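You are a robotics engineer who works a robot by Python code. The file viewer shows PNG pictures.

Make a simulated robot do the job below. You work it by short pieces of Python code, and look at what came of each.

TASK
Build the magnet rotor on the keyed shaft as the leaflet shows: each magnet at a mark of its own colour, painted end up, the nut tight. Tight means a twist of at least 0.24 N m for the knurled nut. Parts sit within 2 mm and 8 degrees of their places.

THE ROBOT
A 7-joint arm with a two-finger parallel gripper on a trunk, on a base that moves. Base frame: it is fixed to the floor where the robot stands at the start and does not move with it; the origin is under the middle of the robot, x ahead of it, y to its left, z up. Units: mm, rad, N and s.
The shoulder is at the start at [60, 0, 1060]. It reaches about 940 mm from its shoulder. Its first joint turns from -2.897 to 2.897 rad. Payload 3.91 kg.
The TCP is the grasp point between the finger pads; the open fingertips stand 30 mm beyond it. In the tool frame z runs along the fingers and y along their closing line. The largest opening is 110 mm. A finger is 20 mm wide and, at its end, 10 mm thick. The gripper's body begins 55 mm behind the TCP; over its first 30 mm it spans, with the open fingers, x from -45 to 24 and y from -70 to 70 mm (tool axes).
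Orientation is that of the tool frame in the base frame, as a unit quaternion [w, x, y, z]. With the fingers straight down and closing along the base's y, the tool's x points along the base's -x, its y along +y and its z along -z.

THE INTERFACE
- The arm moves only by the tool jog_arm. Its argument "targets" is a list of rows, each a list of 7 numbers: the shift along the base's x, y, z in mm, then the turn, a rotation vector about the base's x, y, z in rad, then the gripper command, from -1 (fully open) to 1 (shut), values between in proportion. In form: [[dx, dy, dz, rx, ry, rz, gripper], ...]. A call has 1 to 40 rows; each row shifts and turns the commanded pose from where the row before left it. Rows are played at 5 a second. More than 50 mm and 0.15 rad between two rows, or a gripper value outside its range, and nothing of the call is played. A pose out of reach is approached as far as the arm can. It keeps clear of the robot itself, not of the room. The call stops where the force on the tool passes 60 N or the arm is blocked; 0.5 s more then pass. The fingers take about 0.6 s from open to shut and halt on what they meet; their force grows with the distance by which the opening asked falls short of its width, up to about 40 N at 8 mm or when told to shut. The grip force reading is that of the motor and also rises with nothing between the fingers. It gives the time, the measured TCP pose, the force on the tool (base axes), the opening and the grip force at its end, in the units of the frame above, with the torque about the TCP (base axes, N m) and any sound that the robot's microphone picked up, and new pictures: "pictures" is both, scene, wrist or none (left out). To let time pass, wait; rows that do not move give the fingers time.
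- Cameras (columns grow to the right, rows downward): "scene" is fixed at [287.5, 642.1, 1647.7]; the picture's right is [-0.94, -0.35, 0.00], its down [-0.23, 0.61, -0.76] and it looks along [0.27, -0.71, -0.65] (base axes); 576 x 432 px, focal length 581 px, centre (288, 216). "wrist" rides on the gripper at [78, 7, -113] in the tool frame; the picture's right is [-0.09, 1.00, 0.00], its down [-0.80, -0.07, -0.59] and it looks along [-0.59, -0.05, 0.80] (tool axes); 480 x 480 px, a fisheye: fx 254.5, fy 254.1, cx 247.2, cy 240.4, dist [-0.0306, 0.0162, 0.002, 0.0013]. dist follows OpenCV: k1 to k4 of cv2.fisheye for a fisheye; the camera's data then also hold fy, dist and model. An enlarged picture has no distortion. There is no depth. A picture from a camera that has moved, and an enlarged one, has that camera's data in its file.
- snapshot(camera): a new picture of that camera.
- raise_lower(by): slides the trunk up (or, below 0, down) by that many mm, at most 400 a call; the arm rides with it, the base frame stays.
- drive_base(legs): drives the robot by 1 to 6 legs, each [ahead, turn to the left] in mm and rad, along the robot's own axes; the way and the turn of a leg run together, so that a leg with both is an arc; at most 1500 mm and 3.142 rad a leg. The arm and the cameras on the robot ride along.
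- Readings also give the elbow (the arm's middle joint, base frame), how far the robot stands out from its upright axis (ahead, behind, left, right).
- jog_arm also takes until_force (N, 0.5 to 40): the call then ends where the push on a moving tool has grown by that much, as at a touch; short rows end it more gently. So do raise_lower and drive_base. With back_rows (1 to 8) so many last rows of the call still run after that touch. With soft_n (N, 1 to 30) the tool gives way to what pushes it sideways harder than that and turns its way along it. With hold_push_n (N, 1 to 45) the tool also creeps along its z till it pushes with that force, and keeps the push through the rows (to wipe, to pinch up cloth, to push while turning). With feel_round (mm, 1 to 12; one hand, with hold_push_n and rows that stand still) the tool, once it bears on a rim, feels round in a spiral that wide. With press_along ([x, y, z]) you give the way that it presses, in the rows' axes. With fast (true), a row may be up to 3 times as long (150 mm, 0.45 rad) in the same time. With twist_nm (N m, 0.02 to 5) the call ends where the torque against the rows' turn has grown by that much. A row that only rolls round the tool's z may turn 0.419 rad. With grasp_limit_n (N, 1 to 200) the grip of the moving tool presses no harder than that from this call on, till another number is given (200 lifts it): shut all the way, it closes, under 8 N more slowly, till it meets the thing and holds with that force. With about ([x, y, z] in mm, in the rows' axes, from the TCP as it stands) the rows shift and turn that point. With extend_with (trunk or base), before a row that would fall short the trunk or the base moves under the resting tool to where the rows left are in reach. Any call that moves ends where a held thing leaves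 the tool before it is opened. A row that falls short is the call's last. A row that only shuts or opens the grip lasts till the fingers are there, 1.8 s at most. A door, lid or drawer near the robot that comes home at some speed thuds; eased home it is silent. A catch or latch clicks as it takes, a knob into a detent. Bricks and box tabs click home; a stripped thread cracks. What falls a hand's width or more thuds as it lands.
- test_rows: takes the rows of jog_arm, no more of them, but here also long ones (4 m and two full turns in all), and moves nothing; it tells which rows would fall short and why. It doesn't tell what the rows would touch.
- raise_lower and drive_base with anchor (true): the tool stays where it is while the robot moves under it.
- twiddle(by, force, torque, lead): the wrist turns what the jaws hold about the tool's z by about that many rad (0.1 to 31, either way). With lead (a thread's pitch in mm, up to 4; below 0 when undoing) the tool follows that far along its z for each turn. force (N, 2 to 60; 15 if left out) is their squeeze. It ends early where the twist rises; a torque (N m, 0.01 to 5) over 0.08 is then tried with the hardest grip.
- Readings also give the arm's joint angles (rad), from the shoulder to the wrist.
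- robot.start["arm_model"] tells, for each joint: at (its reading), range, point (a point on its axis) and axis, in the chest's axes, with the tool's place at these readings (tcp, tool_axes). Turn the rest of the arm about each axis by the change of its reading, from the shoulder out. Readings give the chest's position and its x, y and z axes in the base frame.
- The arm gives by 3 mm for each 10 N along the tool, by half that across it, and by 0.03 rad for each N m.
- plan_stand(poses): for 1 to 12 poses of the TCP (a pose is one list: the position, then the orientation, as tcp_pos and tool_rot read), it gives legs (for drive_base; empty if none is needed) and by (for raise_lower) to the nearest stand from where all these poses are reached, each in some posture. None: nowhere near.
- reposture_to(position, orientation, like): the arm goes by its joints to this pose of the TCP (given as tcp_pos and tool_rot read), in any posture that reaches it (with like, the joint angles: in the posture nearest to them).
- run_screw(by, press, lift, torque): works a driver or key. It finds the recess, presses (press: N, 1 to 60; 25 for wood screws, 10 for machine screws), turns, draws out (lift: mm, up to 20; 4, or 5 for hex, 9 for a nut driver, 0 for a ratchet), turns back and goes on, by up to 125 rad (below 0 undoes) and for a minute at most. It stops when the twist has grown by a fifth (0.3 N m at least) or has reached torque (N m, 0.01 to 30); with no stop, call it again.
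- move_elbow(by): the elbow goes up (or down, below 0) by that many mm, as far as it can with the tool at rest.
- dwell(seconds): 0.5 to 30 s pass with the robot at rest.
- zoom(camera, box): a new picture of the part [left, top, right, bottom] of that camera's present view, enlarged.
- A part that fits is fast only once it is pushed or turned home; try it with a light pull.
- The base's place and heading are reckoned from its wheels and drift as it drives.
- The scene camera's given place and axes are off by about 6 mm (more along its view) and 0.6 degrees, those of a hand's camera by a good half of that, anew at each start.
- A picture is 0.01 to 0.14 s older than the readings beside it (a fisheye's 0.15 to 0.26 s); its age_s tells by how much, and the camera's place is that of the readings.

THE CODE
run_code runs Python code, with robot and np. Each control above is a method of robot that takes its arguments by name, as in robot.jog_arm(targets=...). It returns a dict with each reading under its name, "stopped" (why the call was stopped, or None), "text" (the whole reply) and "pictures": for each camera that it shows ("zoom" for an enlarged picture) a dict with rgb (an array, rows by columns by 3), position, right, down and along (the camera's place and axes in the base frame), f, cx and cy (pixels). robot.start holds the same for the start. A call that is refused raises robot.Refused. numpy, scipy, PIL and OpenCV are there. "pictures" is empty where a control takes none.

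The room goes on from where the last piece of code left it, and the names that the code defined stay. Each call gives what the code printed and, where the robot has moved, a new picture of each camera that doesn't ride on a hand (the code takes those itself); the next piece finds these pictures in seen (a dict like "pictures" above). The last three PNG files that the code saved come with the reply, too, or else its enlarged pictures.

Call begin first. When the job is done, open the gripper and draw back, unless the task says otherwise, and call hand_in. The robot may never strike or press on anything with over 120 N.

Request:
begin()

```text
The code runs in /workdir/runs/start0.
time: 0.0
tcp_pos: [192.7, -277.9, 1186.2]
tool_rot: [0.0, 0.0, 1.0, 0.0]
force: [0.3, 0.6, 0.4]
wrist_torque: [-0.03, 0.03, -0.01]
gripper_width: 110.1
grip_force: 0.1
joint angles: [0.454, -0.248, -0.546, 2.019, -0.131, 1.335, -0.956]
elbow: [-3.6, 10.1, 1435.2]
trunk travel left (down, up): [-505.0, 105.0]
robot x, y, heading: [2.2, 0.3, -0.002]
stands out: [250.0, 250.0, 258.0, 349.0]
chest position: [-1.0, -0.0, 1061.2]
chest axes: [[1.0, 0.0, 0.0], [0.0, 1.0, 0.0], [0.0, 0.0, 1.0]]
at 0 s; pictures: scene
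```

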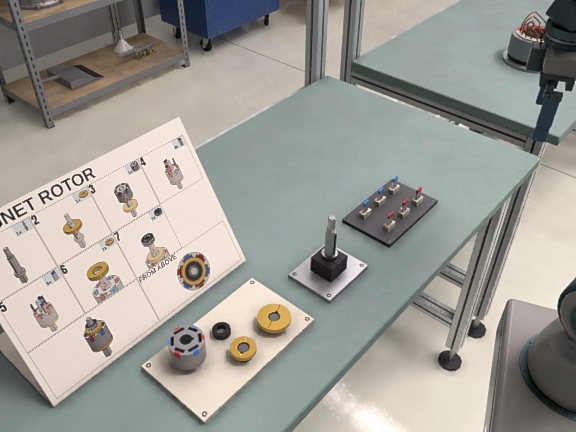

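```python
print(robot.start.keys())
for k,v in robot.start.items():
    if k!='pictures': print(k, v)
from PIL import Image
def save(p,name):
    Image.fromarray(np.asarray(p['rgb']).astype(np.uint8)).save(name)
r=robot.zoom(camera='scene',box=[0,110,260,410])
print(r['text'])
p=r['pictures']['zoom']; print({k:(v if k!='rgb' else v.shape) for k,v in p.items()})
save(p,'a.png')
r=robot.zoom(camera='scene',box=[130,270,330,425]); save(r['pictures']['zoom'],'b.png')
r=robot.zoom(camera='scene',box=[280,165,450,315]); save(r['pictures']['zoom'],'c.png')
```

```text
dict_keys(['stopped', 'text', 'time', 'tcp_pos', 'tool_rot', 'force', 'wrist_torque', 'gripper_width', 'grip_force', 'joint angles', 'elbow', 'trunk travel left (down, up)', 'robot x, y, heading', 'stands out', 'chest position', 'chest axes', 'pictures', 'arm_model'])
stopped None
text time: 0.0
tcp_pos: [192.7, -277.9, 1186.2]
tool_rot: [0.0, 0.0, 1.0, 0.0]
force: [0.3, 0.6, 0.4]
wrist_torque: [-0.03, 0.03, -0.01]
gripper_width: 110.1
grip_force: 0.1
joint angles: [0.454, -0.248, -0.546, 2.019, -0.131, 1.335, -0.956]
elbow: [-3.6, 10.1, 1435.2]
trunk travel left (down, up): [-505.0, 105.0]
robot x, y, heading: [2.2, 0.3, -0.002]
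stands out: [250.0, 250.0, 258.0, 349.0]
chest position: [-1.0, -0.0, 1061.2]
chest axes: [[1.0, 0.0, 0.0], [0.0, 1.0, 0.0], [0.0, 0.0, 1.0]]
time 0.0
tcp_pos [192.7, -277.9, 1186.2]
tool_rot [0.0, 0.0, 1.0, 0.0]
force [0.3, 0.6, 0.4]
wrist_torque [-0.03, 0.03, -0.01]
gripper_width 110.1
grip_force 0.1
joint angles [0.454, -0.248, -0.546, 2.019, -0.131, 1.335, -0.956]
elbow [-3.6, 10.1, 1435.2]
trunk travel left (down, up) [-505.0, 105.0]
robot x, y, heading [2.2, 0.3, -0.002]
stands out [250.0, 250.0, 258.0, 349.0]
chest position [-1.0, -0.0, 1061.2]
chest axes [[1.0, 0.0, 0.0], [0.0, 1.0, 0.0], [0.0, 0.0, 1.0]]
arm_model {'at': [0.45466, -0.24731, -0.54629, 2.02022, -0.13125, 1.33588, -0.95661], 'range': [[-2.86234, 2.86234], [-1.46608, 2.05949], [-2.56563, 2.56563], [0.03491, 2.56563], [-2.86234, 2.86234], [-2.00713, 2.00713], [-3.00197, 3.00197]], 'point': [[60.0, 0.0, -159.9], [60.0, 0.0, 0.1], [34.9, 12.2, 110.6], [-4.0, 9.4, 376.4], [59.7, -89.6, 386.8], [193.1, -278.7, 331.4], [193.1, -278.7, 261.4]], 'axis': [[0.0, 0.0, -1.0], [0.4391, 0.8984, 0.0], [-0.2199, 0.1075, 0.9696], [0.8278, 0.5464, 0.1272], [0.5604, -0.7948, -0.2328], [0.8172, 0.5763, 0.0], [-0.0001, 0.0, -1.0]], 'slides': [False, False, False, False, False, False, False], 'tcp': [193.1, -278.7, 126.4], 'tool_axes': [[-1.0, 0.0, 0.0001], [0.0, 1.0, 0.0], [-0.0001, 0.0, -1.0]]}
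1.44 times; it has an f, cx and cy of its own
{'position': array([ 287.5,  642.1, 1647.7]), 'right': array([-0.9362, -0.3514,  0.    ]), 'down': array([-0.2275,  0.6061, -0.7622]), 'along': array([ 0.2678, -0.7135, -0.6474]), 'f': 836.4, 'cx': 414.7, 'cy': 152.6, 'age_s': 0.075, 'rgb': (432, 576, 3)}
at 0 s; pictures: a.png, b.png, c.png
```

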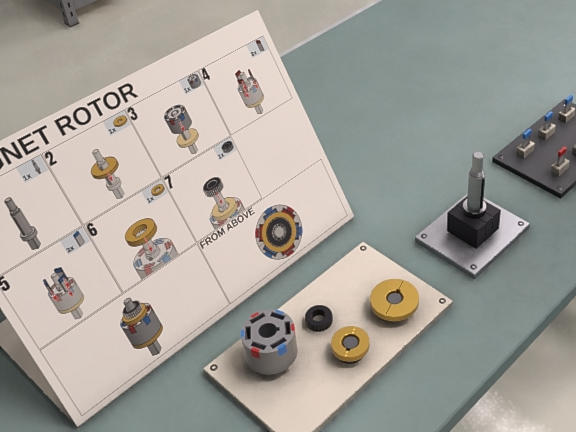

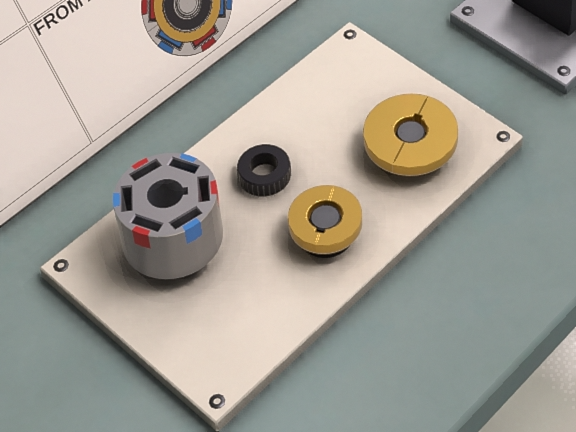

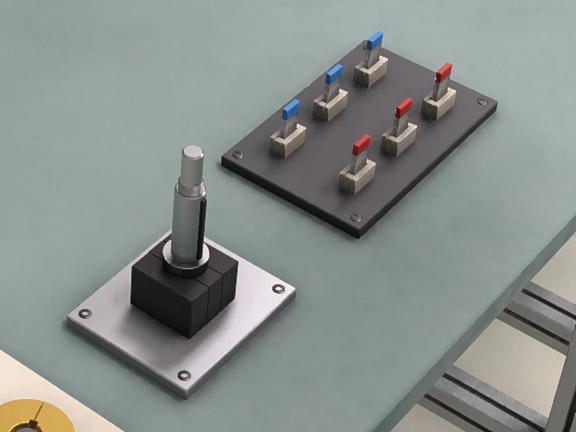

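```python
r=robot.zoom(camera='scene',box=[0,170,140,290]); save(r['pictures']['zoom'],'a.png')
r=robot.zoom(camera='scene',box=[90,130,230,240]); save(r['pictures']['zoom'],'b.png')
r=robot.zoom(camera='scene',box=[10,230,170,370]); save(r['pictures']['zoom'],'c.png')
```

```text
at 0 s; pictures: a.png, b.png, c.png
```

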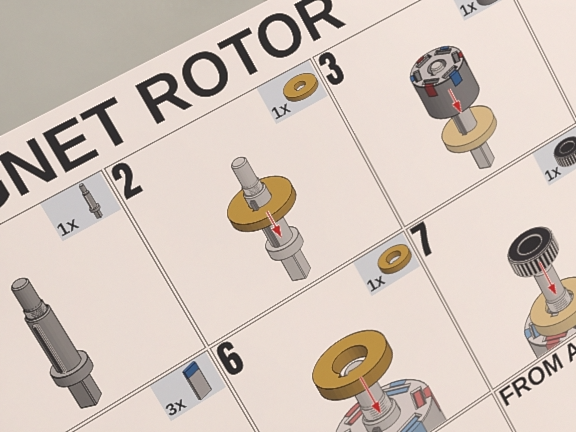

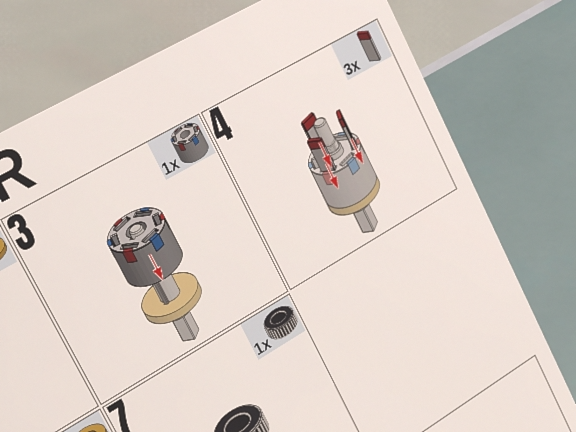

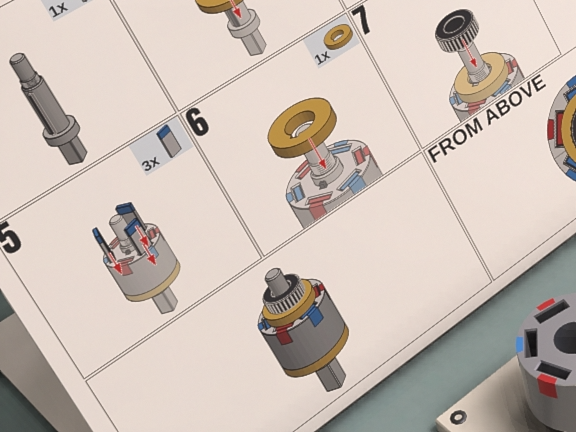

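```python
r=robot.zoom(camera='scene',box=[130,200,240,300]); save(r['pictures']['zoom'],'a.png')
r=robot.zoom(camera='scene',box=[150,300,240,380]); save(r['pictures']['zoom'],'b.png')
r=robot.snapshot(camera='wrist'); p=r['pictures']['wrist']; save(p,'c.png'); print({k:(v if k!='rgb' else v.shape) for k,v in p.items()})
```

```text
{'position': array([ 115.1, -271.4, 1299.6]), 'right': array([0.0877, 0.9961, 0.0014]), 'down': array([ 0.8007, -0.0713,  0.5947]), 'along': array([ 0.5925, -0.0511, -0.8039]), 'f': 254.5, 'cx': 247.2, 'cy': 240.4, 'fy': 254.1, 'dist': array([-0.0306,  0.0162,  0.002 ,  0.0013]), 'model': 'fisheye', 'age_s': 0.19, 'rgb': (480, 480, 3)}
at 0 s; pictures: a.png, b.png, c.png
```

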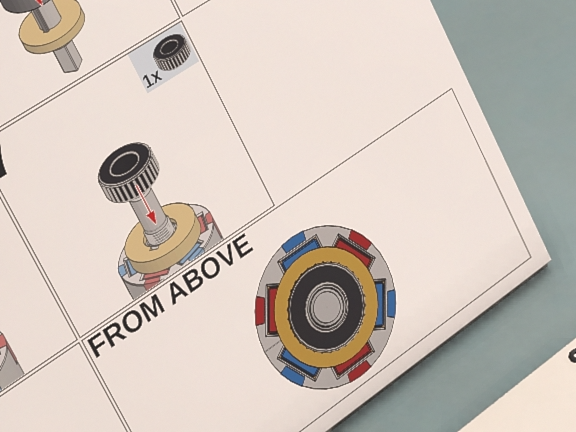

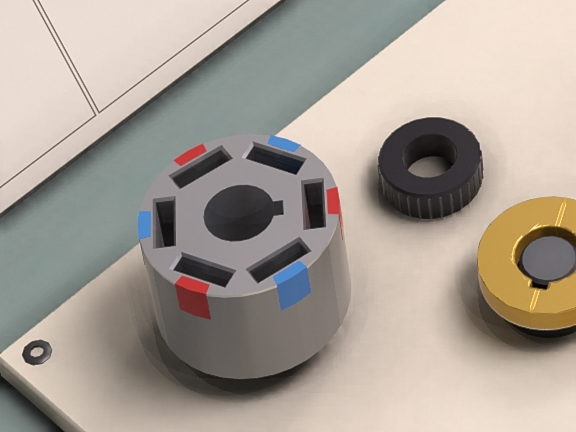

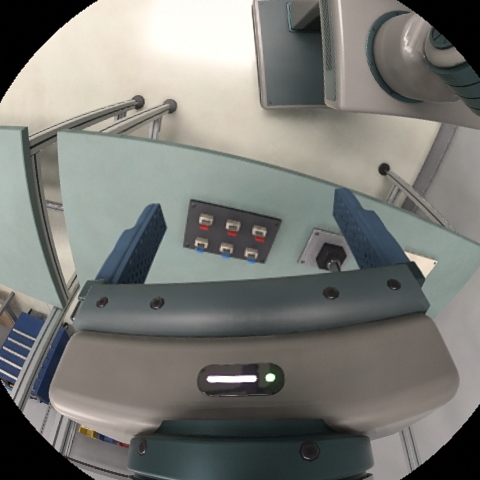

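```python
import cv2
from scipy.spatial.transform import Rotation as Rot
from scipy.optimize import least_squares
np.set_printoptions(precision=3,suppress=True,linewidth=160)
def ray(p,u,v):
    x=(u-p['cx'])/p['f']; y=(v-p['cy'])/p.get('fy',p['f'])
    if p.get('model')=='fisheye':
        k=p['dist']; rd=np.hypot(x,y); th=rd
        for _ in range(20):
            th-= (th*(1+k[0]*th**2+k[1]*th**4+k[2]*th**6+k[3]*th**8)-rd)/(1+3*k[0]*th**2+5*k[1]*th**4+7*k[2]*th**6+9*k[3]*th**8)
        s=np.sin(th)/max(rd,1e-9); d=np.array([x*s,y*s,np.cos(th)])
    else: d=np.array([x,y,1.])
    D=d[0]*np.array(p['right'])+d[1]*np.array(p['down'])+d[2]*np.array(p['along'])
    return np.array(p['position'],float),D/np.linalg.norm(D)
def proj(p,X):
    X=np.asarray(X,float); d=X-np.array(p['position'])
    x=d@np.array(p['right']);y=d@np.array(p['down']);z=d@np.array(p['along'])
    if p.get('model')=='fisheye':
        k=p['dist']; r=np.hypot(x,y); th=np.arctan2(r,z); rd=th*(1+k[0]*th**2+k[1]*th**4+k[2]*th**6+k[3]*th**8)
        s=rd/np.maximum(r,1e-9); return np.stack([p['cx']+p['f']*x*s,p['cy']+p['fy']*y*s],-1)
    return np.stack([p['cx']+p['f']*x/z,p['cy']+p.get('fy',p['f'])*y/z],-1)
def onz(p,u,v,z):
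    o,d=ray(p,u,v); return o+d*(z-o[2])/d[2]
def tri(obs):
    A=np.zeros((3,3));b=np.zeros(3);L=[]
    for p,u,v in obs:
        o,d=ray(p,u,v);M=np.eye(3)-np.outer(d,d);A+=M;b+=M@o;L.append((o,M))
    X=np.linalg.solve(A,b); return X,np.array([np.linalg.norm(M@(X-o)) for o,M in L])
w0=p
s0=robot.start['pictures']['scene']
print(tri([(s0,419,189),(w0,205,228)]))
print(tri([(s0,379,193),(w0,226,255)]))
print(tri([(s0,387,215),(w0,260,239)]))
zs=robot.zoom(camera='scene',box=[280,165,450,315])['pictures']['zoom']
zw=robot.zoom(camera='wrist',box=[170,160,360,300])['pictures']['zoom']; save(zw,'a.png')
print({k:(v if k!='rgb' else v.shape) for k,v in zw.items()})
```

```text
(array([ 373.347, -374.075,  893.339]), array([3.743, 3.743]))
(array([ 451.936, -344.388,  883.126]), array([3.985, 3.985]))
(array([ 416.526, -271.212,  886.89 ]), array([1.333, 1.333]))
{'position': array([ 115.1, -271.4, 1299.6]), 'right': array([0.088, 0.996, 0.001]), 'down': array([ 0.801, -0.071,  0.595]), 'along': array([ 0.593, -0.051, -0.804]), 'f': 582.7, 'cx': 189.9, 'cy': 268.0, 'age_s': 0.19, 'rgb': (480, 480, 3)}
at 0 s; pictures: a.png
```

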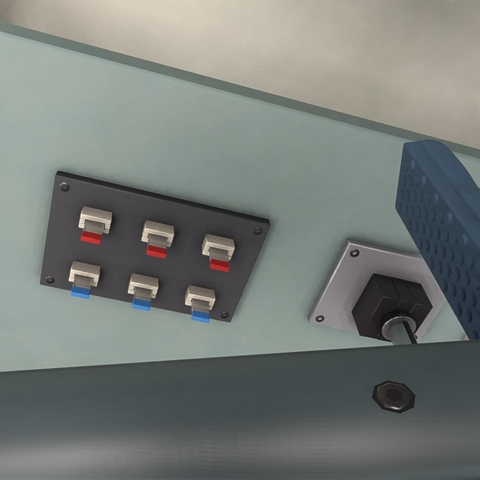

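```python
for a,b in [((483,101),(65,187)),((356,217),(258,231)),((238,155),(223,315)),((279,288),(354,253))]:
    print(tri([(zs,*a),(zw,*b)]))
for n,uv,z in [('shaft',(328,262),890),('big',(274,316),870),('small',(243,348),870),('nut',(222,329),865),('core',(187,338),900),('tl',(327,77),845),('tr',(540,156),845),('fr',(290,431),845),('leaf',(246,261),845),('leaf',(54,405),845)]:
    print(n,onz(s0,*uv,z))
```

```text
(array([ 342.541, -397.02 ,  854.86 ]), array([4.224, 4.224]))
(array([ 402.294, -233.587,  856.089]), array([3.288, 3.288]))
(array([ 498.368, -270.01 ,  856.211]), array([4.139, 4.139]))
(array([ 434.023, -145.817,  857.129]), array([2.989, 2.989]))
shaft [485.878 -96.255 890.   ]
big [538.396  42.146 870.   ]
small [561.033 122.27  870.   ]
nut [612.037  95.527 865.   ]
core [641.964 155.91  900.   ]
tl [ 735.267 -880.746  845.   ]
tr [ 125.311 -668.65   845.   ]
fr [443.248 218.67  845.   ]
leaf [648.68  -86.374 845.   ]
leaf [799.329 306.212 845.   ]
at 0 s; pictures: none, as the robot has not moved
```

```python
import pickle, time
R0=Rot.from_quat([0,1,0,0])
def Rq(q): return Rot.from_quat([q[1],q[2],q[3],q[0]])
def qR(R):
    q=R.as_quat(); return [q[3],q[0],q[1],q[2]]
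def Ryaw(deg): return Rot.from_euler('z',deg,degrees=True)*R0
S={'last':robot.start,'g':-1.0}
def upd(r):
    if 'tcp_pos' in r: S['last']=r
    return r
def pos(): return np.array(S['last']['tcp_pos'],float)
def rot(): return Rq(S['last']['tool_rot'])
def ypr(R=None):
    R=rot() if R is None else R
    return (R*R0.inv()).as_euler('xyz',degrees=True)
def show(r=None):
    r=r or S['last']
    print('t',r.get('time'),'pos',np.array(r['tcp_pos']),'rpy',ypr(Rq(r['tool_rot'])),'F',r['force'],'T',r['wrist_torque'],'w',r['gripper_width'],'gf',r['grip_force'],'stop',r['stopped'],'q',r['joint angles'])
def jog(rows,**k):
    rows=[[float(x) for x in r] for r in rows]
    r=upd(robot.jog_arm(targets=rows,**k)); S['g']=rows[-1][6]; return r
def rows_to(P,R=None,g=None,step=40,astep=0.12):
    g=S['g'] if g is None else g
    d=np.asarray(P,float)-pos(); rv=np.zeros(3) if R is None else (R*rot().inv()).as_rotvec()
    n=int(max(1,np.ceil(np.linalg.norm(d)/step),np.ceil(np.linalg.norm(rv)/astep)))
    return [list(d/n)+list(rv/n)+[g]]*n
def goto(P,R=None,g=None,step=40,astep=0.12,**k):
    rows=rows_to(P,R,g,step,astep)
    r=jog(rows,**k)
    if r['stopped']: print('STOPPED',r['stopped'])
    return r
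def gw(w): return float(np.clip(1-2*w/110,-1,1))
PICS={}
def snap(name=None,cam='wrist'):
    r=robot.snapshot(camera=cam); p=dict(r['pictures'][cam]); p['tcp']=pos(); p['R']=rot()
    if name: PICS[name]=p
    return p
def zoom(box,name=None,cam='wrist'):
    r=robot.zoom(camera=cam,box=[int(round(b)) for b in box]); p=dict(r['pictures']['zoom']); p['tcp']=pos(); p['R']=rot()
    if name: PICS[name]=p
    return p
rows=rows_to([470,-90,1100],Ryaw(-20))
print(robot.test_rows(targets=rows)['text'])
r=goto([470,-90,1100],Ryaw(-20)); print(r['text']); show()
w=snap('w1'); save(w,'a.png')
```

```text
every row is in reach
time: 2.3
tcp_pos: [470.3, -91.7, 1102.7]
tool_rot: [0.001, 0.172, 0.985, -0.001]
force: [-0.2, 0.4, -1.0]
wrist_torque: [-0.03, -0.05, -0.02]
gripper_width: 110.1
grip_force: 0.0
joint angles: [0.155, 0.141, -0.068, 1.899, 0.007, 1.101, 0.12]
elbow: [147.1, -16.4, 1431.0]
joints allow a turn about the tool's z of: [2.967, -3.142]
trunk travel left (down, up): [-505.0, 105.0]
robot x, y, heading: [2.2, 0.3, -0.002]
stands out: [519.0, 250.0, 258.0, 258.0]
chest position: [-1.5, -0.0, 1061.2]
chest axes: [[1.0, 0.0001, 0.0005], [-0.0001, 1.0, 0.0], [-0.0005, 0.0, 1.0]]
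t 2.3 pos [ 470.3  -91.7 1102.7] rpy [ -0.093  -0.133 -19.81 ] F [-0.2, 0.4, -1.0] T [-0.03, -0.05, -0.02] w 110.1 gf 0.0 stop None q [0.155, 0.141, -0.068, 1.899, 0.007, 1.101, 0.12]
at 2 s; pictures: scene, a.png
```

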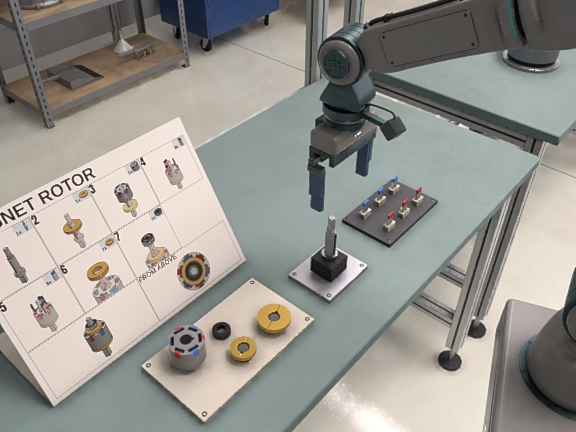

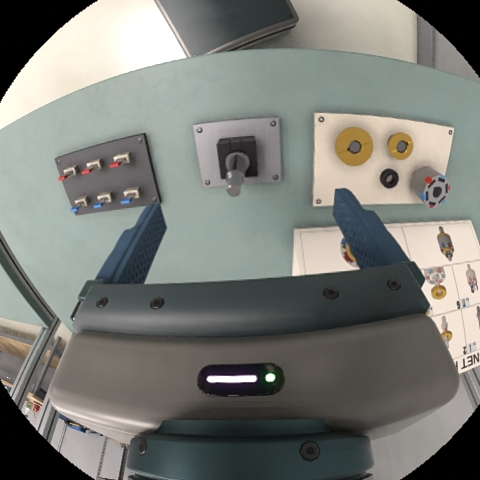

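```python
z=zoom([185,105,295,215],'z1'); save(z,'a.png')
z=zoom([305,100,465,220],'z2'); save(z,'b.png')
z=zoom([50,120,170,230],'z3'); save(z,'c.png')
for k in ['z1','z2','z3']: print({a:b for a,b in PICS[k].items() if a not in('rgb','R')})
```

```text
{'position': array([ 397.9,  -57.6, 1214.7]), 'right': array([ 0.42 ,  0.907, -0.003]), 'down': array([ 0.729, -0.336,  0.596]), 'along': array([ 0.54 , -0.253, -0.803]), 'f': 941.5, 'cx': 271.3, 'cy': 574.4, 'age_s': 0.181, 'tcp': array([ 470.3,  -91.7, 1102.7])}
{'position': array([ 397.9,  -57.6, 1214.7]), 'right': array([ 0.42 ,  0.907, -0.003]), 'down': array([ 0.729, -0.336,  0.596]), 'along': array([ 0.54 , -0.253, -0.803]), 'f': 412.2, 'cx': -95.8, 'cy': 442.5, 'age_s': 0.181, 'tcp': array([ 470.3,  -91.7, 1102.7])}
{'position': array([ 397.9,  -57.6, 1214.7]), 'right': array([ 0.42 ,  0.907, -0.003]), 'down': array([ 0.729, -0.336,  0.596]), 'along': array([ 0.54 , -0.253, -0.803]), 'f': 595.7, 'cx': 666.8, 'cy': 456.3, 'age_s': 0.181, 'tcp': array([ 470.3,  -91.7, 1102.7])}
at 2 s; pictures: a.png, b.png, c.png
```

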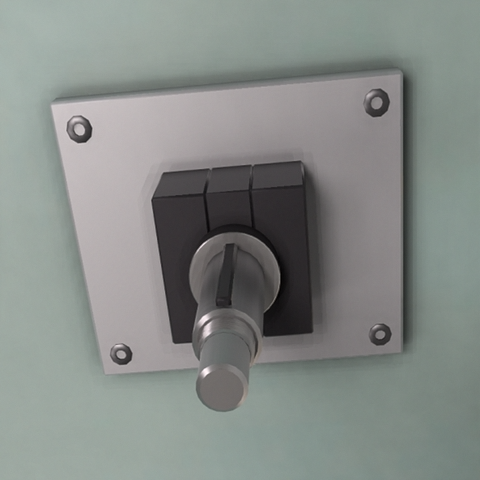

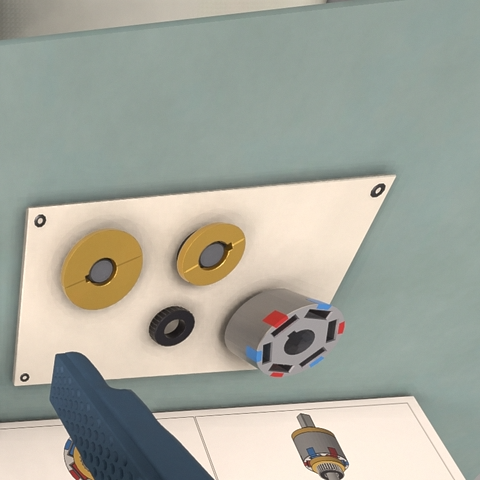

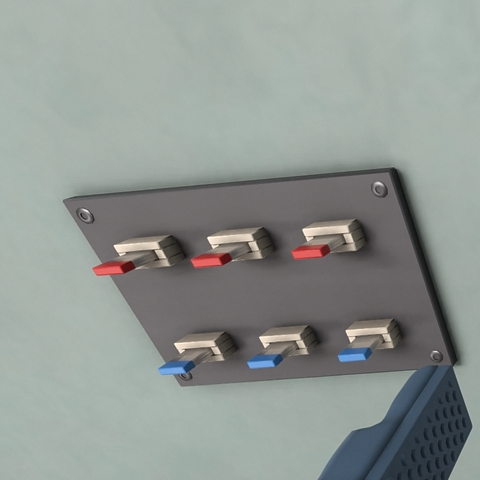

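```python
def ortho(p,c,z,half,sc=10):
    # top-down picture: up=+x, left=+y
    n=int(2*half*sc); a=(np.arange(n)-(n-1)/2)/sc
    X=np.stack([c[0]-a[:,None]+0*a[None,:], c[1]-a[None,:]+0*a[:,None], np.full((n,n),float(z))],-1)
    uv=proj(p,X).astype(np.float32)
    return cv2.remap(np.asarray(p['rgb']).astype(np.uint8),uv[...,0],uv[...,1],cv2.INTER_CUBIC)
def o2w(c,z,half,sc,u,v):
    n=int(2*half*sc); return np.array([c[0]-(v-(n-1)/2)/sc,c[1]-(u-(n-1)/2)/sc,z])
def zoom_at(w,X,half=40,name=None):
    u,v=proj(w,X); u=np.clip(u,half,480-half); v=np.clip(v,half,480-half)
    return zoom([u-half,v-half,u+half,v+half],name)
w=PICS['w1']
SCR={}
for n,(k,u,v) in dict(s0=('z1',79,128),s1=('z1',376,102),s2=('z1',380,335),s3=('z1',121,354),t0=('z2',40,221),t1=('z2',378,190),t3=('z2',24,377),m0=('z3',85,215),m1=('z3',379,189),m2=('z3',436,356)).items():
    SCR[n]=onz(PICS[k],u,v,856); print(n,SCR[n])
SCR['t2']=SCR['t1']+SCR['t3']-SCR['t0']; SCR['m3']=SCR['m0']+SCR['m2']-SCR['m1']
ims=[]
for n,X in SCR.items():
    z=zoom_at(w,X); ims.append(ortho(z,X,856,10,10))
Image.fromarray(np.vstack([np.hstack(ims[i:i+4]) for i in (0,4,8)])).save('a.png')
```

```text
s0 [ 433.672 -149.733  856.   ]
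s1 [469.711 -52.121 856.   ]
s2 [549.272 -81.075 856.   ]
s3 [ 512.897 -179.023  856.   ]
t0 [489.307  14.776 856.   ]
t1 [574.396 247.432 856.   ]
t3 [615.931 -31.888 856.   ]
m0 [ 340.67  -402.936  856.   ]
m1 [ 401.084 -238.884  856.   ]
m2 [ 498.95  -275.349  856.   ]
at 2 s; pictures: a.png
```

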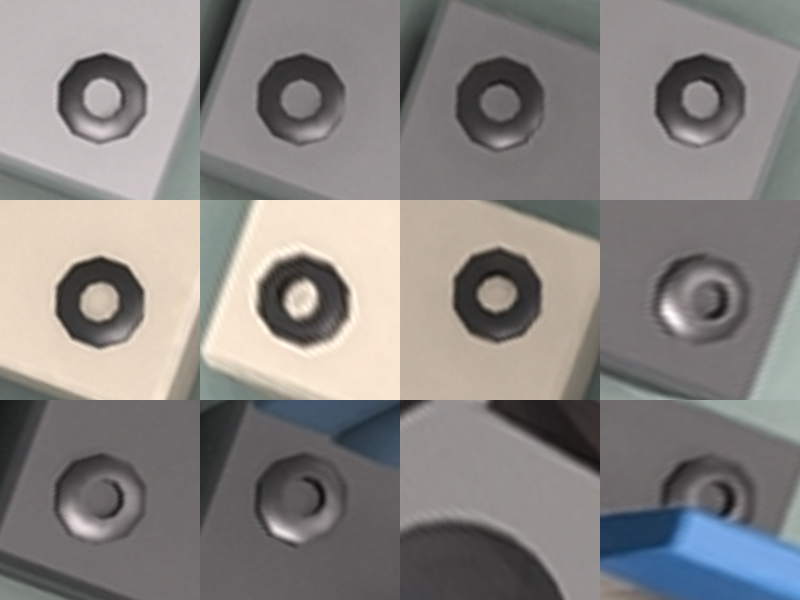

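```python
from scipy import ndimage as ndi
def find_ring(p,c,z,rad=4.35,half=12,sc=10):
    im=ortho(p,c,z,half,sc).astype(np.float32); g=ndi.gaussian_filter(im.mean(2),1.2)
    gy,gx=np.gradient(g)
    n=int(rad*sc+6); yy,xx=np.mgrid[-n:n+1,-n:n+1]; rr=np.hypot(xx,yy)+1e-6
    ang=np.linspace(0,2*np.pi,72,endpoint=False)
    mag=np.sqrt(np.minimum(np.hypot(gx,gy),8))
    K=np.exp(-(rr-rad*sc)**2/(2*1.5**2)).astype(np.float32); K/=K.sum()
    K2=np.exp(-(rr-rad*sc-5.5)**2/(2*1.0**2)).astype(np.float32); K2/=K2.sum()
    sc_=cv2.filter2D(mag,-1,K-K2); sc_[:n]=0;sc_[-n:]=0;sc_[:,:n]=0;sc_[:,-n:]=0
    v,u=np.unravel_index(sc_.argmax(),sc_.shape)
    du=(sc_[v,u-1]-sc_[v,u+1])/(2*(sc_[v,u-1]-2*sc_[v,u]+sc_[v,u+1])); dv=(sc_[v-1,u]-sc_[v+1,u])/(2*(sc_[v-1,u]-2*sc_[v,u]+sc_[v+1,u]))
    return o2w(c,z,half,sc,u+du,v+dv),float(sc_[v,u]),im
OBS=[]
def visible(w,X):
    u,v=proj(w,X)
    return 30<u<450 and 30<v<270 and np.hypot(u-247,v-240)<215
def collect(tag):
    w=snap(tag); out=[]
    for n,X in SCR.items():
        if not visible(w,X): continue
        z=zoom_at(w,X); Y,s,im=find_ring(z,X,856,half=14)
        if s>0.6:
            o=np.array(z['position']); d=Y-o; d/=np.linalg.norm(d)
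            B=np.array([z['right'],z['down'],z['along']])
            OBS.append(dict(tag=tag,n=n,dc=B@d,o=o,B=B,tcp=pos(),R=rot(),Y=Y))
        out.append(f"{n}:{np.round(Y[:2]-X[:2],1)} {s:.2f}")
    print(tag,' '.join(out)); return w
t0=time.time()
collect('c0'); print(time.time()-t0)
for i,(P,y) in enumerate([([490,-100,1040],-20),([490,-100,1040],25),([490,-100,1040],70),([490,-100,1040],-65),([490,-100,1040],-110)]):
    goto(P,Ryaw(y)); robot.dwell(seconds=0.5); upd(robot.dwell(seconds=0.5)); show(); w=collect('c%d'%(i+1))
save(w,'a.png'); print(time.time()-t0)
```

```text
c0 s0:[ 0.1 -0.2] 1.04 s1:[ 0.1 -0.1] 1.16 s2:[-0.1  0. ] 0.85 s3:[ 0.2 -0.2] 0.79 t0:[-0.3 -0.1] 0.87 t3:[1.4 0.5] 0.46 m0:[ 0.  -0.9] 0.70 m1:[ 0.2 -0.4] 0.93 m2:[0.1 0.4] 1.06 t2:[-6.2  1. ] 0.22 m3:[ 0.1 -0.2] 0.55
15.274092197418213
t 4.2 pos [ 490.4  -99.7 1039.6] rpy [  0.165   0.378 -20.148] F [0.5, 0.3, 0.4] T [-0.01, 0.0, 0.0] w 110.1 gf 0.0 stop None q [0.169, 0.265, -0.072, 1.929, 0.026, 0.955, 0.099]
c1 s0:[-1.9 -3.3] 0.97 s1:[-2.  -2.6] 1.22 s2:[-2.2 -2.4] 0.89 s3:[-1.6 -3.2] 0.76 t0:[-2.7 -2.3] 1.00 t3:[-2.2 -2. ] 0.47 m1:[-2.  -4.5] 0.90 m2:[-1.2 -3.3] 0.94 m3:[-1.6 -6.2] 0.66
t 6.9 pos [ 488.6  -98.8 1038.5] rpy [-0.05  -0.224 24.958] F [0.2, 0.2, 0.6] T [-0.01, -0.02, 0.03] w 110.1 gf 0.1 stop None q [0.269, 0.26, 0.049, 1.936, -0.014, 0.941, -0.649]
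c2 s0:[-1.8 -0.3] 1.21 s1:[-2.   0.3] 1.04 s2:[-2.3  0.4] 0.87 s3:[-1.8  0. ] 0.89 t0:[-2.4  0.8] 0.66 t1:[-3.8 -4. ] 0.22 t3:[-1.   1.5] 0.50 m2:[-1.4 -0.1] 0.97
t 9.8 pos [ 491.4 -101.8 1039.3] rpy [-0.132 -0.188 70.05 ] F [0.1, -0.2, -1.3] T [0.0, 0.01, 0.01] w 110.1 gf 0.1 stop None q [0.374, 0.267, 0.168, 1.929, -0.051, 0.949, -1.407]
c3 s0:[-1.7  0.4] 1.59 s1:[-1.9  1.1] 0.87 s2:[-2.4  1.3] 0.88 s3:[-2.  1.] 1.14 t0:[-2.4  2. ] 0.55 t3:[-1.5  2.2] 0.57
t 15.1 pos [ 488.5  -98.  1038.6] rpy [  0.22   -0.132 -64.934] F [0.7, 0.6, 0.5] T [0.01, -0.02, 0.02] w 110.1 gf 0.1 stop None q [0.058, 0.26, -0.195, 1.939, 0.063, 0.942, 0.848]
c4 s0:[-2.7 -1.9] 0.80 s1:[-2.9 -1.4] 1.36 s2:[-3.5 -1.1] 1.04 s3:[ 4.9 -0. ] 0.26 t0:[-3.6 -1.1] 1.24 t3:[-3.5 -0.6] 0.82 m1:[ 0.9 -8. ] 0.24 m2:[-2.4 -1.9] 0.87
t 17.8 pos [ 490.9 -101.1 1040.3] rpy [   0.169    0.441 -109.95 ] F [-0.3, -0.2, -0.5] T [-0.04, 0.0, -0.01] w 110.1 gf 0.0 stop None q [-0.044, 0.272, -0.321, 1.93, 0.113, 0.951, 1.587]
c5 s0:[-4.2 -2.6] 0.99 s1:[-4.  -1.5] 1.17 s2:[-4.3 -1.3] 1.19 s3:[-3.9 -1.3] 0.74 t0:[-4.3 -0.9] 1.08 t3:[-3.9 -0.7] 0.93 m1:[-4.  -2.7] 0.84 m2:[-3.1 -1.7] 0.89
87.00729894638062
at 18 s; pictures: scene, a.png
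```

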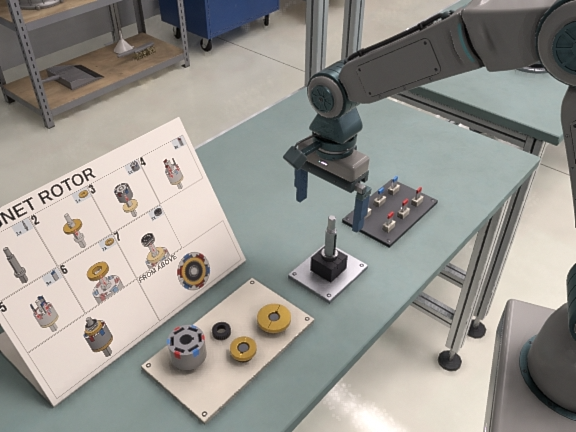

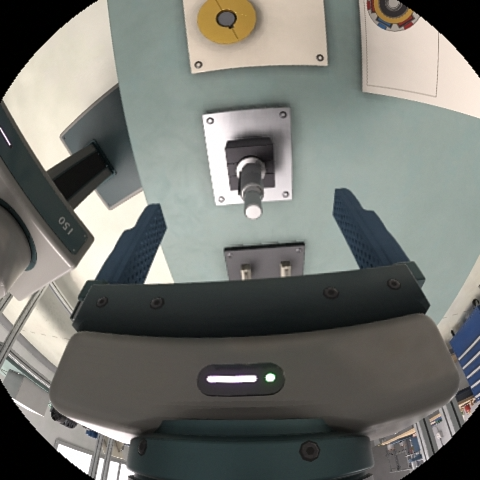

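```python
def settle(t=0.5):
    return upd(robot.dwell(seconds=t))
for i,(P,y) in enumerate([([490,-100,1080],-20),([560,60,1000],-20),([420,-300,1000],-20)]):
    if i==2: goto([490,-100,1060],Ryaw(-20))
    if i==1: goto([540,40,1060],Ryaw(-20))
    goto(P,Ryaw(y)); settle(1); show(); w=collect('c%d'%(i+6))
def BA(obs,fixed=None,verbose=True):
    names=sorted({o['n'] for o in obs})
    x0=np.concatenate([np.zeros(6),[856.]]+[SCR[n][:2] for n in names])
    def res(x):
        out=[]
        for o in obs:
            i=names.index(o['n']); X=np.array([x[7+2*i],x[8+2*i],x[6]])
            oo=o['o']+o['B'].T@x[:3]; d=o['B'].T@Rot.from_rotvec(x[3:6]).apply(o['dc'])
            out.append((oo+d*(X[2]-oo[2])/d[2]-X)[:2])
        return np.concatenate(out+[x[:3]/10,x[3:6]/0.02])
    s=least_squares(res,x0,loss='soft_l1',f_scale=0.5)
    r=res(s.x)[:-6].reshape(-1,2)
    print('dt',s.x[:3],'dr deg',np.degrees(s.x[3:6]),'z',s.x[6])
    for t in dict.fromkeys(o['tag'] for o in obs):
        m=[i for i,o in enumerate(obs) if o['tag']==t]; print(t,'mean',r[m].mean(0),'sd',r[m].std(0),len(m))
    return s.x,names
x,names=BA(OBS)
```

```text
t 22.1 pos [ 487.9  -99.8 1081.2] rpy [ -0.206  -0.153 -20.148] F [-0.5, -0.2, -0.1] T [0.03, 0.0, 0.02] w 110.1 gf 0.0 stop None q [0.131, 0.208, -0.108, 1.874, 0.021, 1.058, 0.106]
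c6 s0:[-0.9 -2.3] 1.03 s1:[-1.1 -1.9] 1.29 s2:[-1.9 -1.7] 0.92 s3:[-1.1 -2.1] 0.85 t0:[-2. -2.] 1.00 t3:[-1.6 -1.4] 0.62 m1:[-0.8 -3.1] 0.94 m2:[-0.6 -1.7] 1.01 t2:[7.8 0.1] 0.46 m3:[-0.2 -4. ] 0.77
t 25.1 pos [558.5  60.7 999.5] rpy [  0.186   0.265 -19.81 ] F [0.2, -0.5, -0.8] T [-0.01, 0.02, -0.01] w 110.1 gf 0.1 stop None q [-0.119, 0.454, 0.0, 1.763, 0.003, 0.925, 0.461]
c7 s0:[-2.5 -8.5] 0.89 s1:[-2.2 -7. ] 0.70 s2:[-2.3 -7.1] 0.65 s3:[-1.9 -8.5] 0.83 t0:[-2.9 -5.7] 0.87 t1:[-2.9 -4.7] 0.59 t3:[-1.2 -6.2] 0.60 m2:[ 4.9 -6.8] 0.41 t2:[-0.9 -0.9] 0.49
t 29.2 pos [ 418.2 -300.5  999.5] rpy [  0.041  -0.226 -20.394] F [0.1, 0.3, -0.4] T [-0.02, 0.03, 0.0] w 110.1 gf 0.1 stop None q [0.531, 0.38, -0.208, 1.895, 0.101, 0.874, -0.435]
c8 s0:[0.4 4.6] 0.77 s2:[0.3 5.1] 0.65 s3:[0.7 5.1] 0.64 m0:[0.  1.7] 0.88 m1:[0.3 4. ] 1.14 m2:[1.3 4.3] 0.50 m3:[8.5 3.9] 0.25
dt [1.053 0.301 2.121] dr deg [ 0.186 -0.228  0.261] z 862.6596981657502
c0 mean [0.847 1.184] sd [0.518 0.28 ] 8
c1 mean [-0.531 -1.406] sd [0.183 0.467] 8
c2 mean [-0.898  0.27 ] sd [0.072 0.231] 6
c3 mean [-0.259 -0.061] sd [0.138 0.122] 4
c4 mean [-0.441  0.663] sd [0.207 0.238] 6
c5 mean [0.047 0.169] sd [0.199 0.264] 8
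c6 mean [ 0.307 -0.585] sd [0.175 0.432] 9
c7 mean [ 0.368 -0.146] sd [0.103 0.245] 5
c8 mean [ 0.359 -0.336] sd [0.145 0.448] 5
at 29 s; pictures: scene, 138_zoom.png, 139_zoom.png, 140_zoom.png
```

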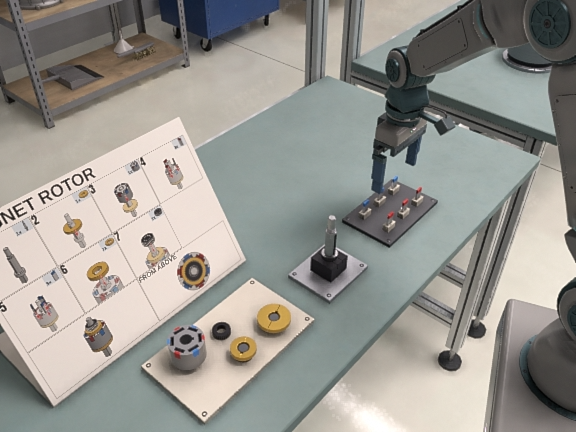

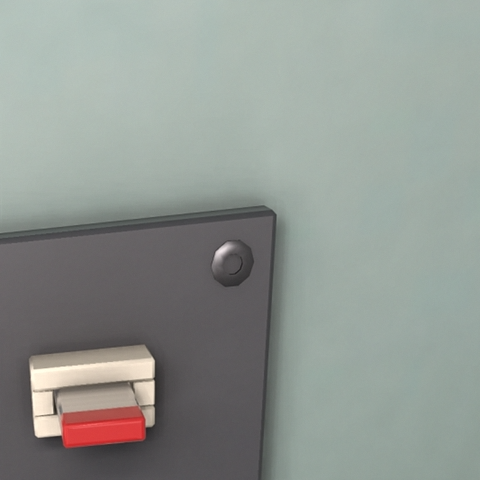

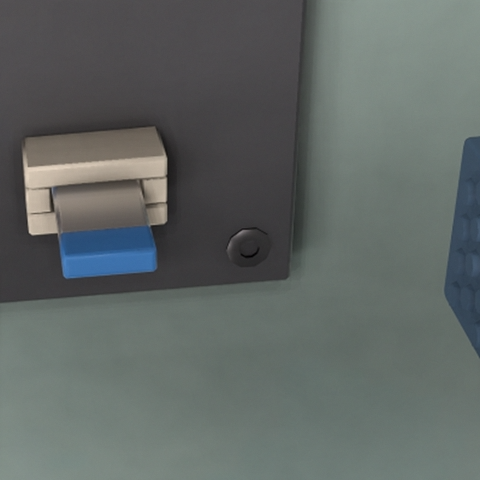

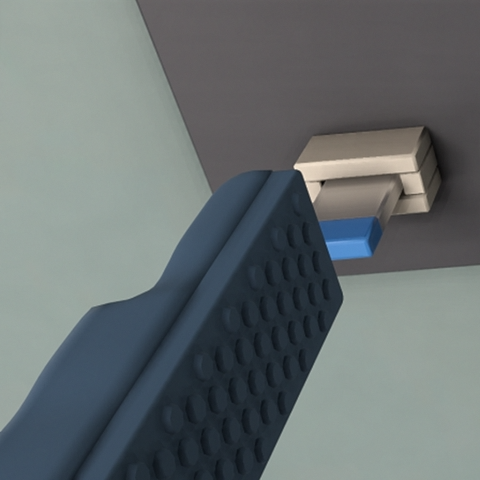

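```python
def BA2(obs,sp=0.4,sr=0.0025,so=0.0005):
    names=sorted({o['n'] for o in obs}); tags=list(dict.fromkeys(o['tag'] for o in obs))
    N=len(names);M=len(tags)
    x0=np.concatenate([np.zeros(6),[862.]]+[SCR[n][:2] for n in names]+[np.zeros(6*M)])
    ni=np.array([names.index(o['n']) for o in obs]); ti=np.array([tags.index(o['tag']) for o in obs])
    O=np.array([o['o'] for o in obs]);B=np.array([o['B'] for o in obs]);DC=np.array([o['dc'] for o in obs]);T=np.array([o['tcp'] for o in obs])
    def res(x,raw=False):
        X=np.c_[x[7:7+2*N].reshape(-1,2),np.full(N,x[6])][ni]; V=x[7+2*N:].reshape(-1,6); v=V[ti]
        oo=O+np.einsum('nij,i->nj',B,x[:3]); d=np.einsum('nij,ni->nj',B,Rot.from_rotvec(x[3:6]).apply(DC))
        Rv=Rot.from_rotvec(v[:,3:]); oo=T+Rv.apply(oo-T)+v[:,:3]; d=Rv.apply(d)
        e=X-oo; L=np.linalg.norm(e,axis=1); e=e/L[:,None]-d
        if raw: return e*L[:,None]
        e=e/so; nn=np.linalg.norm(e,axis=1,keepdims=True); e=e/(1+nn**2/4)**0.25
        return np.concatenate([e.ravel(),x[:3]/3,x[3:6]/0.006,(V[:,:3]/sp).ravel(),(V[:,3:]/sr).ravel()])
    s=least_squares(res,x0,x_scale='jac')
    x=s.x; r=res(x,True); cov=np.linalg.inv(s.jac.T@s.jac); sd=np.sqrt(np.diag(cov))
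    print('dt',x[:3],sd[:3],'dr deg',np.degrees(x[3:6]),np.degrees(sd[3:6]),'z',x[6],sd[6])
    for j,t in enumerate(tags):
        v=x[7+2*N+6*j:][:6]; print(t,v[:3],np.degrees(v[3:]),' '.join(f"{obs[i]['n']}:{np.linalg.norm(r[i]):.2f}" for i in np.where(ti==j)[0]))
    return x,{n:np.array([x[7+2*i],x[8+2*i],x[6]]) for i,n in enumerate(names)}
good=[o for o in OBS if o['n'] not in('m3',)]
x,MAP=BA2(good)
for n in MAP: print(n,MAP[n])
for a,b in [('s0','s1'),('s1','s2'),('s2','s3'),('s3','s0'),('m0','m1'),('m1','m2'),('t0','t3')]:
    d=MAP[b]-MAP[a]; print(a,b,np.linalg.norm(d),np.degrees(np.arctan2(d[1],d[0])))
```

```text
dt [-0.395  0.742  1.56 ] [0.415 1.814 2.422] dr deg [0.198 0.018 0.307] [0.089 0.086 0.101] z 863.0765744929229 3.039935597547612
c0 [-0.23  -0.548 -0.372] [-0.205  0.203  0.1  ] s0:0.12 s1:0.15 s2:0.31 s3:0.31 t0:0.05 m0:0.15 m1:0.10 m2:0.09
c1 [ 0.24   0.755 -0.134] [ 0.215 -0.084 -0.006] s0:0.06 s1:0.07 s2:0.16 s3:0.18 t0:0.04 m1:0.06 m2:0.34
c2 [ 0.338 -0.141 -0.077] [-0.015 -0.146  0.006] s0:0.07 s1:0.07 s2:0.07 s3:0.02 t0:0.07 m2:0.07
c3 [-0.001  0.104  0.227] [ 0.011 -0.016 -0.042] s0:0.14 s1:0.07 s2:0.08 s3:0.08
c4 [ 0.222 -0.388  0.401] [-0.034 -0.082 -0.051] s0:0.25 s1:0.02 s2:0.02 t0:0.09 t3:0.08 m2:0.13
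c5 [ 0.051  0.041 -0.003] [-0.058 -0.    -0.014] s0:0.48 s1:0.07 s2:0.06 s3:0.30 t0:0.09 t3:0.03 m1:0.23 m2:0.34
c6 [-0.165  0.209 -0.036] [ 0.093  0.044 -0.037] s0:0.04 s1:0.13 s2:0.09 s3:0.16 t0:0.11 t3:0.06 m1:0.17 m2:0.22
c7 [-0.236  0.065 -0.034] [ 0.027  0.046 -0.066] s0:0.03 s1:0.22 s2:0.10 s3:0.07 t0:0.11
c8 [-0.218 -0.097  0.027] [0.015 0.052 0.069] s0:0.05 s2:0.20 s3:0.07 m0:0.04 m1:0.02
m0 [ 340.842 -396.757  863.077]
m1 [ 400.24  -236.013  863.077]
m2 [ 495.619 -270.751  863.077]
s0 [ 432.347 -148.894  863.077]
s1 [467.713 -53.514 863.077]
s2 [544.56  -81.882 863.077]
s3 [ 509.214 -177.28   863.077]
t0 [486.523  11.924 863.077]
t3 [610.119 -33.77  863.077]
s0 s1 101.72598903893868 69.65526969363535
s1 s2 81.91570102446917 -20.262121016836975
s2 s3 101.73528942844803 -110.3300076008772
s3 s0 81.94182999219836 159.7313519183524
m0 m1 171.3679613675693 69.71973892585761
m1 m2 101.50827765180625 -20.012145097525558
t0 t3 131.7721291104965 -20.289457855626335
at 29 s; pictures: none, as the robot has not moved
```

```python
CAL={'dt':x[:3].copy(),'dr':x[3:6].copy()}
def fix(p):
    q=dict(p); B=np.array([p['right'],p['down'],p['along']])
    q['position']=np.array(p['position'])+B.T@CAL['dt']
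    Bn=(B.T@Rot.from_rotvec(CAL['dr']).as_matrix()).T
    q['right'],q['down'],q['along']=Bn; return q
def totool(p):
    q=dict(p); Ri=p['R'].inv()
    q['position']=Ri.apply(np.array(p['position'])-p['tcp'])
    for k in('right','down','along'): q[k]=Ri.apply(p[k])
    return q
for k in ['c0','c1','c2','c3','c4','c8']:
    t=totool(PICS[k]); print(t['position'],t['right'],t['down'],t['along'])
goto([490,-100,1070],Ryaw(-20)); settle()
FING={}
ims=[]
for wd in (110,60,20):
    jog([[0,0,0,0,0,0,gw(wd)]]*3); settle(); w=snap(); W=S['last']['gripper_width']; t=totool(fix(w)); print(W)
    row=[]
    for s in (-1,1):
        u,v=proj(t,[0,s*W/2,26]); z=zoom([u-40,v-40,u+40,v+40]); FING[(wd,s)]=(z,W); row.append(z['rgb'])
        print(wd,s,proj(totool(fix(z)),[[10,s*W/2,30],[-10,s*W/2,30]]).ravel())
    Image.fromarray(np.hstack(row)).save(f'f{wd}.png')
```

```text
[  79.413    7.363 -112.196] [-0.088  0.996  0.001] [-0.801 -0.07  -0.594] [-0.592 -0.053  0.804]
[  78.674    4.859 -112.269] [-0.088  0.996 -0.   ] [-0.8   -0.071 -0.596] [-0.594 -0.053  0.803]
[  78.092    6.782 -112.612] [-0.088  0.996  0.001] [-0.8   -0.07  -0.596] [-0.593 -0.053  0.803]
[  77.519    7.108 -112.771] [-0.086  0.996 -0.003] [-0.801 -0.071 -0.594] [-0.592 -0.049  0.804]
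[  78.554    6.827 -113.156] [-0.086  0.996 -0.   ] [-0.801 -0.069 -0.595] [-0.593 -0.051  0.804]
[  79.242    6.941 -112.808] [-0.087  0.996  0.   ] [-0.801 -0.07  -0.594] [-0.592 -0.051  0.804]
110.1
110 -1 [244.943 163.627 290.597 300.685]
110 1 [214.039 168.979 196.15  311.097]
59.6
60 -1 [237.29  154.282 271.973 306.81 ]
60 1 [218.482 157.067 215.197 313.161]
19.7
20 -1 [231.55  148.148 254.469 307.491]
20 1 [227.947 144.747 237.865 305.425]
at 36 s; pictures: scene, f110.png, f60.png, f20.png
```

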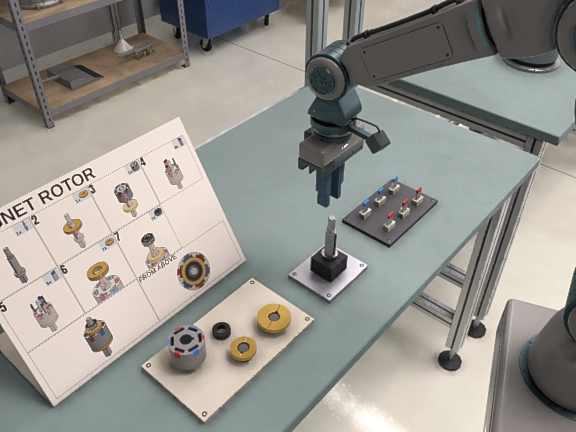

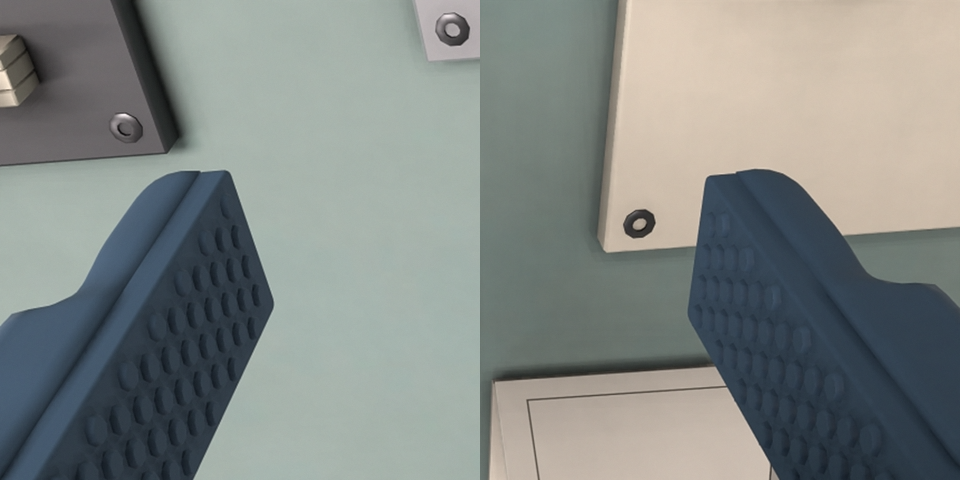

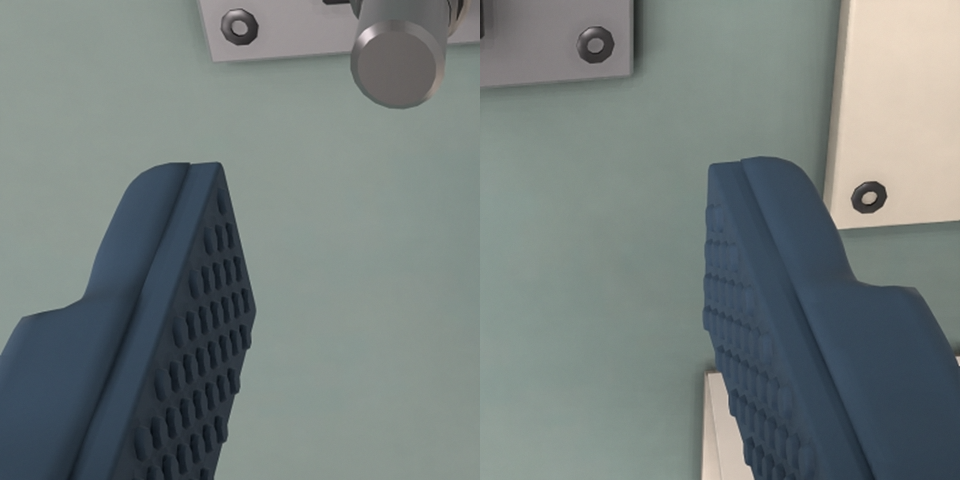

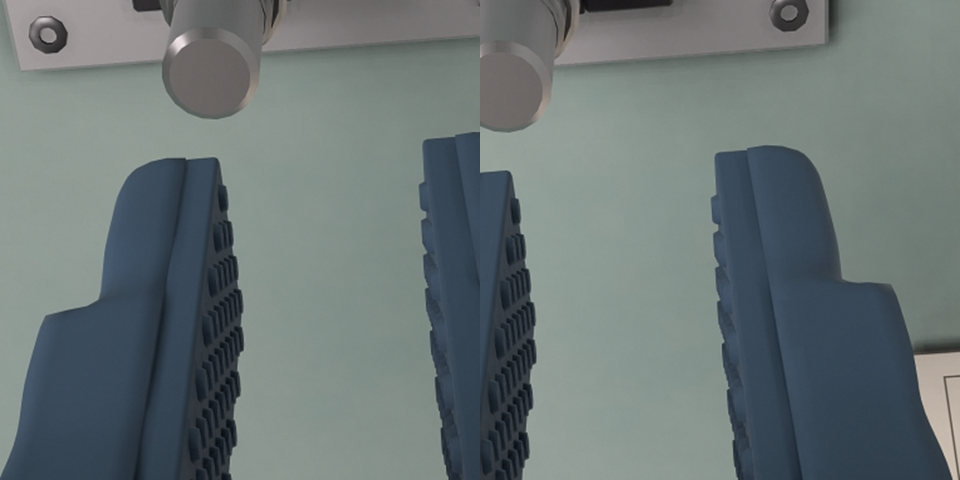

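```python
ts=[totool(PICS[k]) for k in ['c1','c2','c3','c4','c5','c6','c7','c8']]
Bn=np.mean([[t['right'],t['down'],t['along']] for t in ts],0); U,_,Vt=np.linalg.svd(Bn); Bn=U@Vt
Cn=np.mean([t['position'] for t in ts],0); print(Cn,np.std([t['position'] for t in ts],0),Bn)
good2=[]
for o in good:
    if o['tag']=='c0': continue
    q=dict(o); q['o']=o['tcp']+o['R'].apply(Cn); q['B']=o['R'].apply(Bn); good2.append(q)
x2,MAP2=BA2(good2)
x1,MAP1=BA2([o for o in good if o['tag']!='c0'])
fo=[(110,-1,10,229,171),(110,-1,-10,274,305),(110,1,10,227,177),(110,1,-10,208,315),(60,-1,10,221,162),(60,-1,-10,256,312),(60,1,10,229,164),(20,-1,10,219,158),(20,1,10,235,153)]
def tcam(z,C,B):
    q=dict(z); q['position']=C; q['right'],q['down'],q['along']=B; return q
Bc=(Bn.T@Rot.from_rotvec(x2[3:6]).as_matrix()).T
def fres(v):
    out=[]
    for wd,s,xx,u,vv in fo:
        z,W=FING[(wd,s)]; out+=list(proj(tcam(z,v[:3],Bc),[xx*v[4],s*(W/2+v[3]),29.8])-[u,vv])
    return out
s=least_squares(fres,[78,7,-113,0.8,1]); print(s.x,s.fun); print('BA mount',Cn+Bn.T@x2[:3])
```

```text
[  78.25     6.56  -112.669] [0.701 0.801 0.254] [[-0.088  0.996 -0.   ]
 [-0.8   -0.07  -0.595]
 [-0.593 -0.052  0.803]]
dt [-1.279  0.683  1.169] [0.431 1.818 2.426] dr deg [0.152 0.296 0.091] [0.094 0.09  0.104] z 862.4811562119767 3.049893727593483
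c1 [-0.221 -0.257 -0.539] [-0.025  0.057 -0.064] s0:0.05 s1:0.07 s2:0.21 s3:0.20 t0:0.04 m1:0.19 m2:0.11
c2 [ 0.393 -0.231 -0.174] [-0.093 -0.162  0.035] s0:0.05 s1:0.09 s2:0.08 s3:0.03 t0:0.10 m2:0.07
c3 [-0.526  0.322  0.151] [0.087 0.189 0.034] s0:0.15 s1:0.13 s2:0.07 s3:0.07
c4 [ 0.288 -0.131  0.641] [ 0.018 -0.118  0.051] s0:0.37 s1:0.01 s2:0.01 t0:0.13 t3:0.09 m2:0.09
c5 [0.153 0.42  0.056] [ 0.078 -0.022 -0.041] s0:0.41 s1:0.09 s2:0.06 s3:0.27 t0:0.07 t3:0.03 m1:0.41 m2:0.36
c6 [0.181 0.35  0.007] [ 0.114 -0.045 -0.115] s0:0.02 s1:0.03 s2:0.06 s3:0.21 t0:0.15 t3:0.13 m1:0.08 m2:0.23
c7 [-0.134 -0.267  0.007] [-0.074  0.032 -0.023] s0:0.04 s1:0.18 s2:0.05 s3:0.07 t0:0.15
c8 [-0.135 -0.205 -0.148] [-0.079  0.089  0.147] s0:0.07 s2:0.16 s3:0.11 m0:0.01 m1:0.02
dt [-0.459  0.937  1.281] [0.428 1.817 2.425] dr deg [0.182 0.047 0.335] [0.092 0.09  0.103] z 863.5246617154891 3.0472623491651256
c1 [ 0.198  0.678 -0.156] [ 0.186 -0.052  0.004] s0:0.06 s1:0.07 s2:0.19 s3:0.21 t0:0.05 m1:0.05 m2:0.32
c2 [ 0.334 -0.237 -0.129] [-0.05  -0.135  0.016] s0:0.07 s1:0.09 s2:0.06 s3:0.03 t0:0.06 m2:0.07
c3 [0.02  0.035 0.167] [-0.016 -0.024 -0.037] s0:0.11 s1:0.07 s2:0.08 s3:0.06
c4 [ 0.154 -0.447  0.348] [-0.041 -0.046 -0.043] s0:0.27 s1:0.03 s2:0.03 t0:0.10 t3:0.07 m2:0.15
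c5 [-0.018  0.017 -0.05 ] [-0.042  0.026 -0.004] s0:0.47 s1:0.07 s2:0.04 s3:0.27 t0:0.09 t3:0.03 m1:0.24 m2:0.36
c6 [-0.203  0.132 -0.083] [ 0.062  0.078 -0.028] s0:0.04 s1:0.13 s2:0.09 s3:0.18 t0:0.12 t3:0.06 m1:0.15 m2:0.20
c7 [-0.31  -0.063 -0.031] [-0.002  0.077 -0.063] s0:0.03 s1:0.20 s2:0.08 s3:0.06 t0:0.11
c8 [-0.174 -0.115 -0.065] [-0.012  0.061  0.112] s0:0.06 s2:0.14 s3:0.08 m0:0.01 m1:0.02
[  77.589    5.642 -109.91     0.927    0.971] [-1.173 -2.345 -0.891 -1.463  0.056  1.033 -0.738  2.464  1.276 -0.855  0.413 -0.892  0.306  1.747 -0.284 -0.5    0.686  0.781]
BA mount [  77.121    5.177 -112.137]
at 36 s; pictures: none, as the robot has not moved
```

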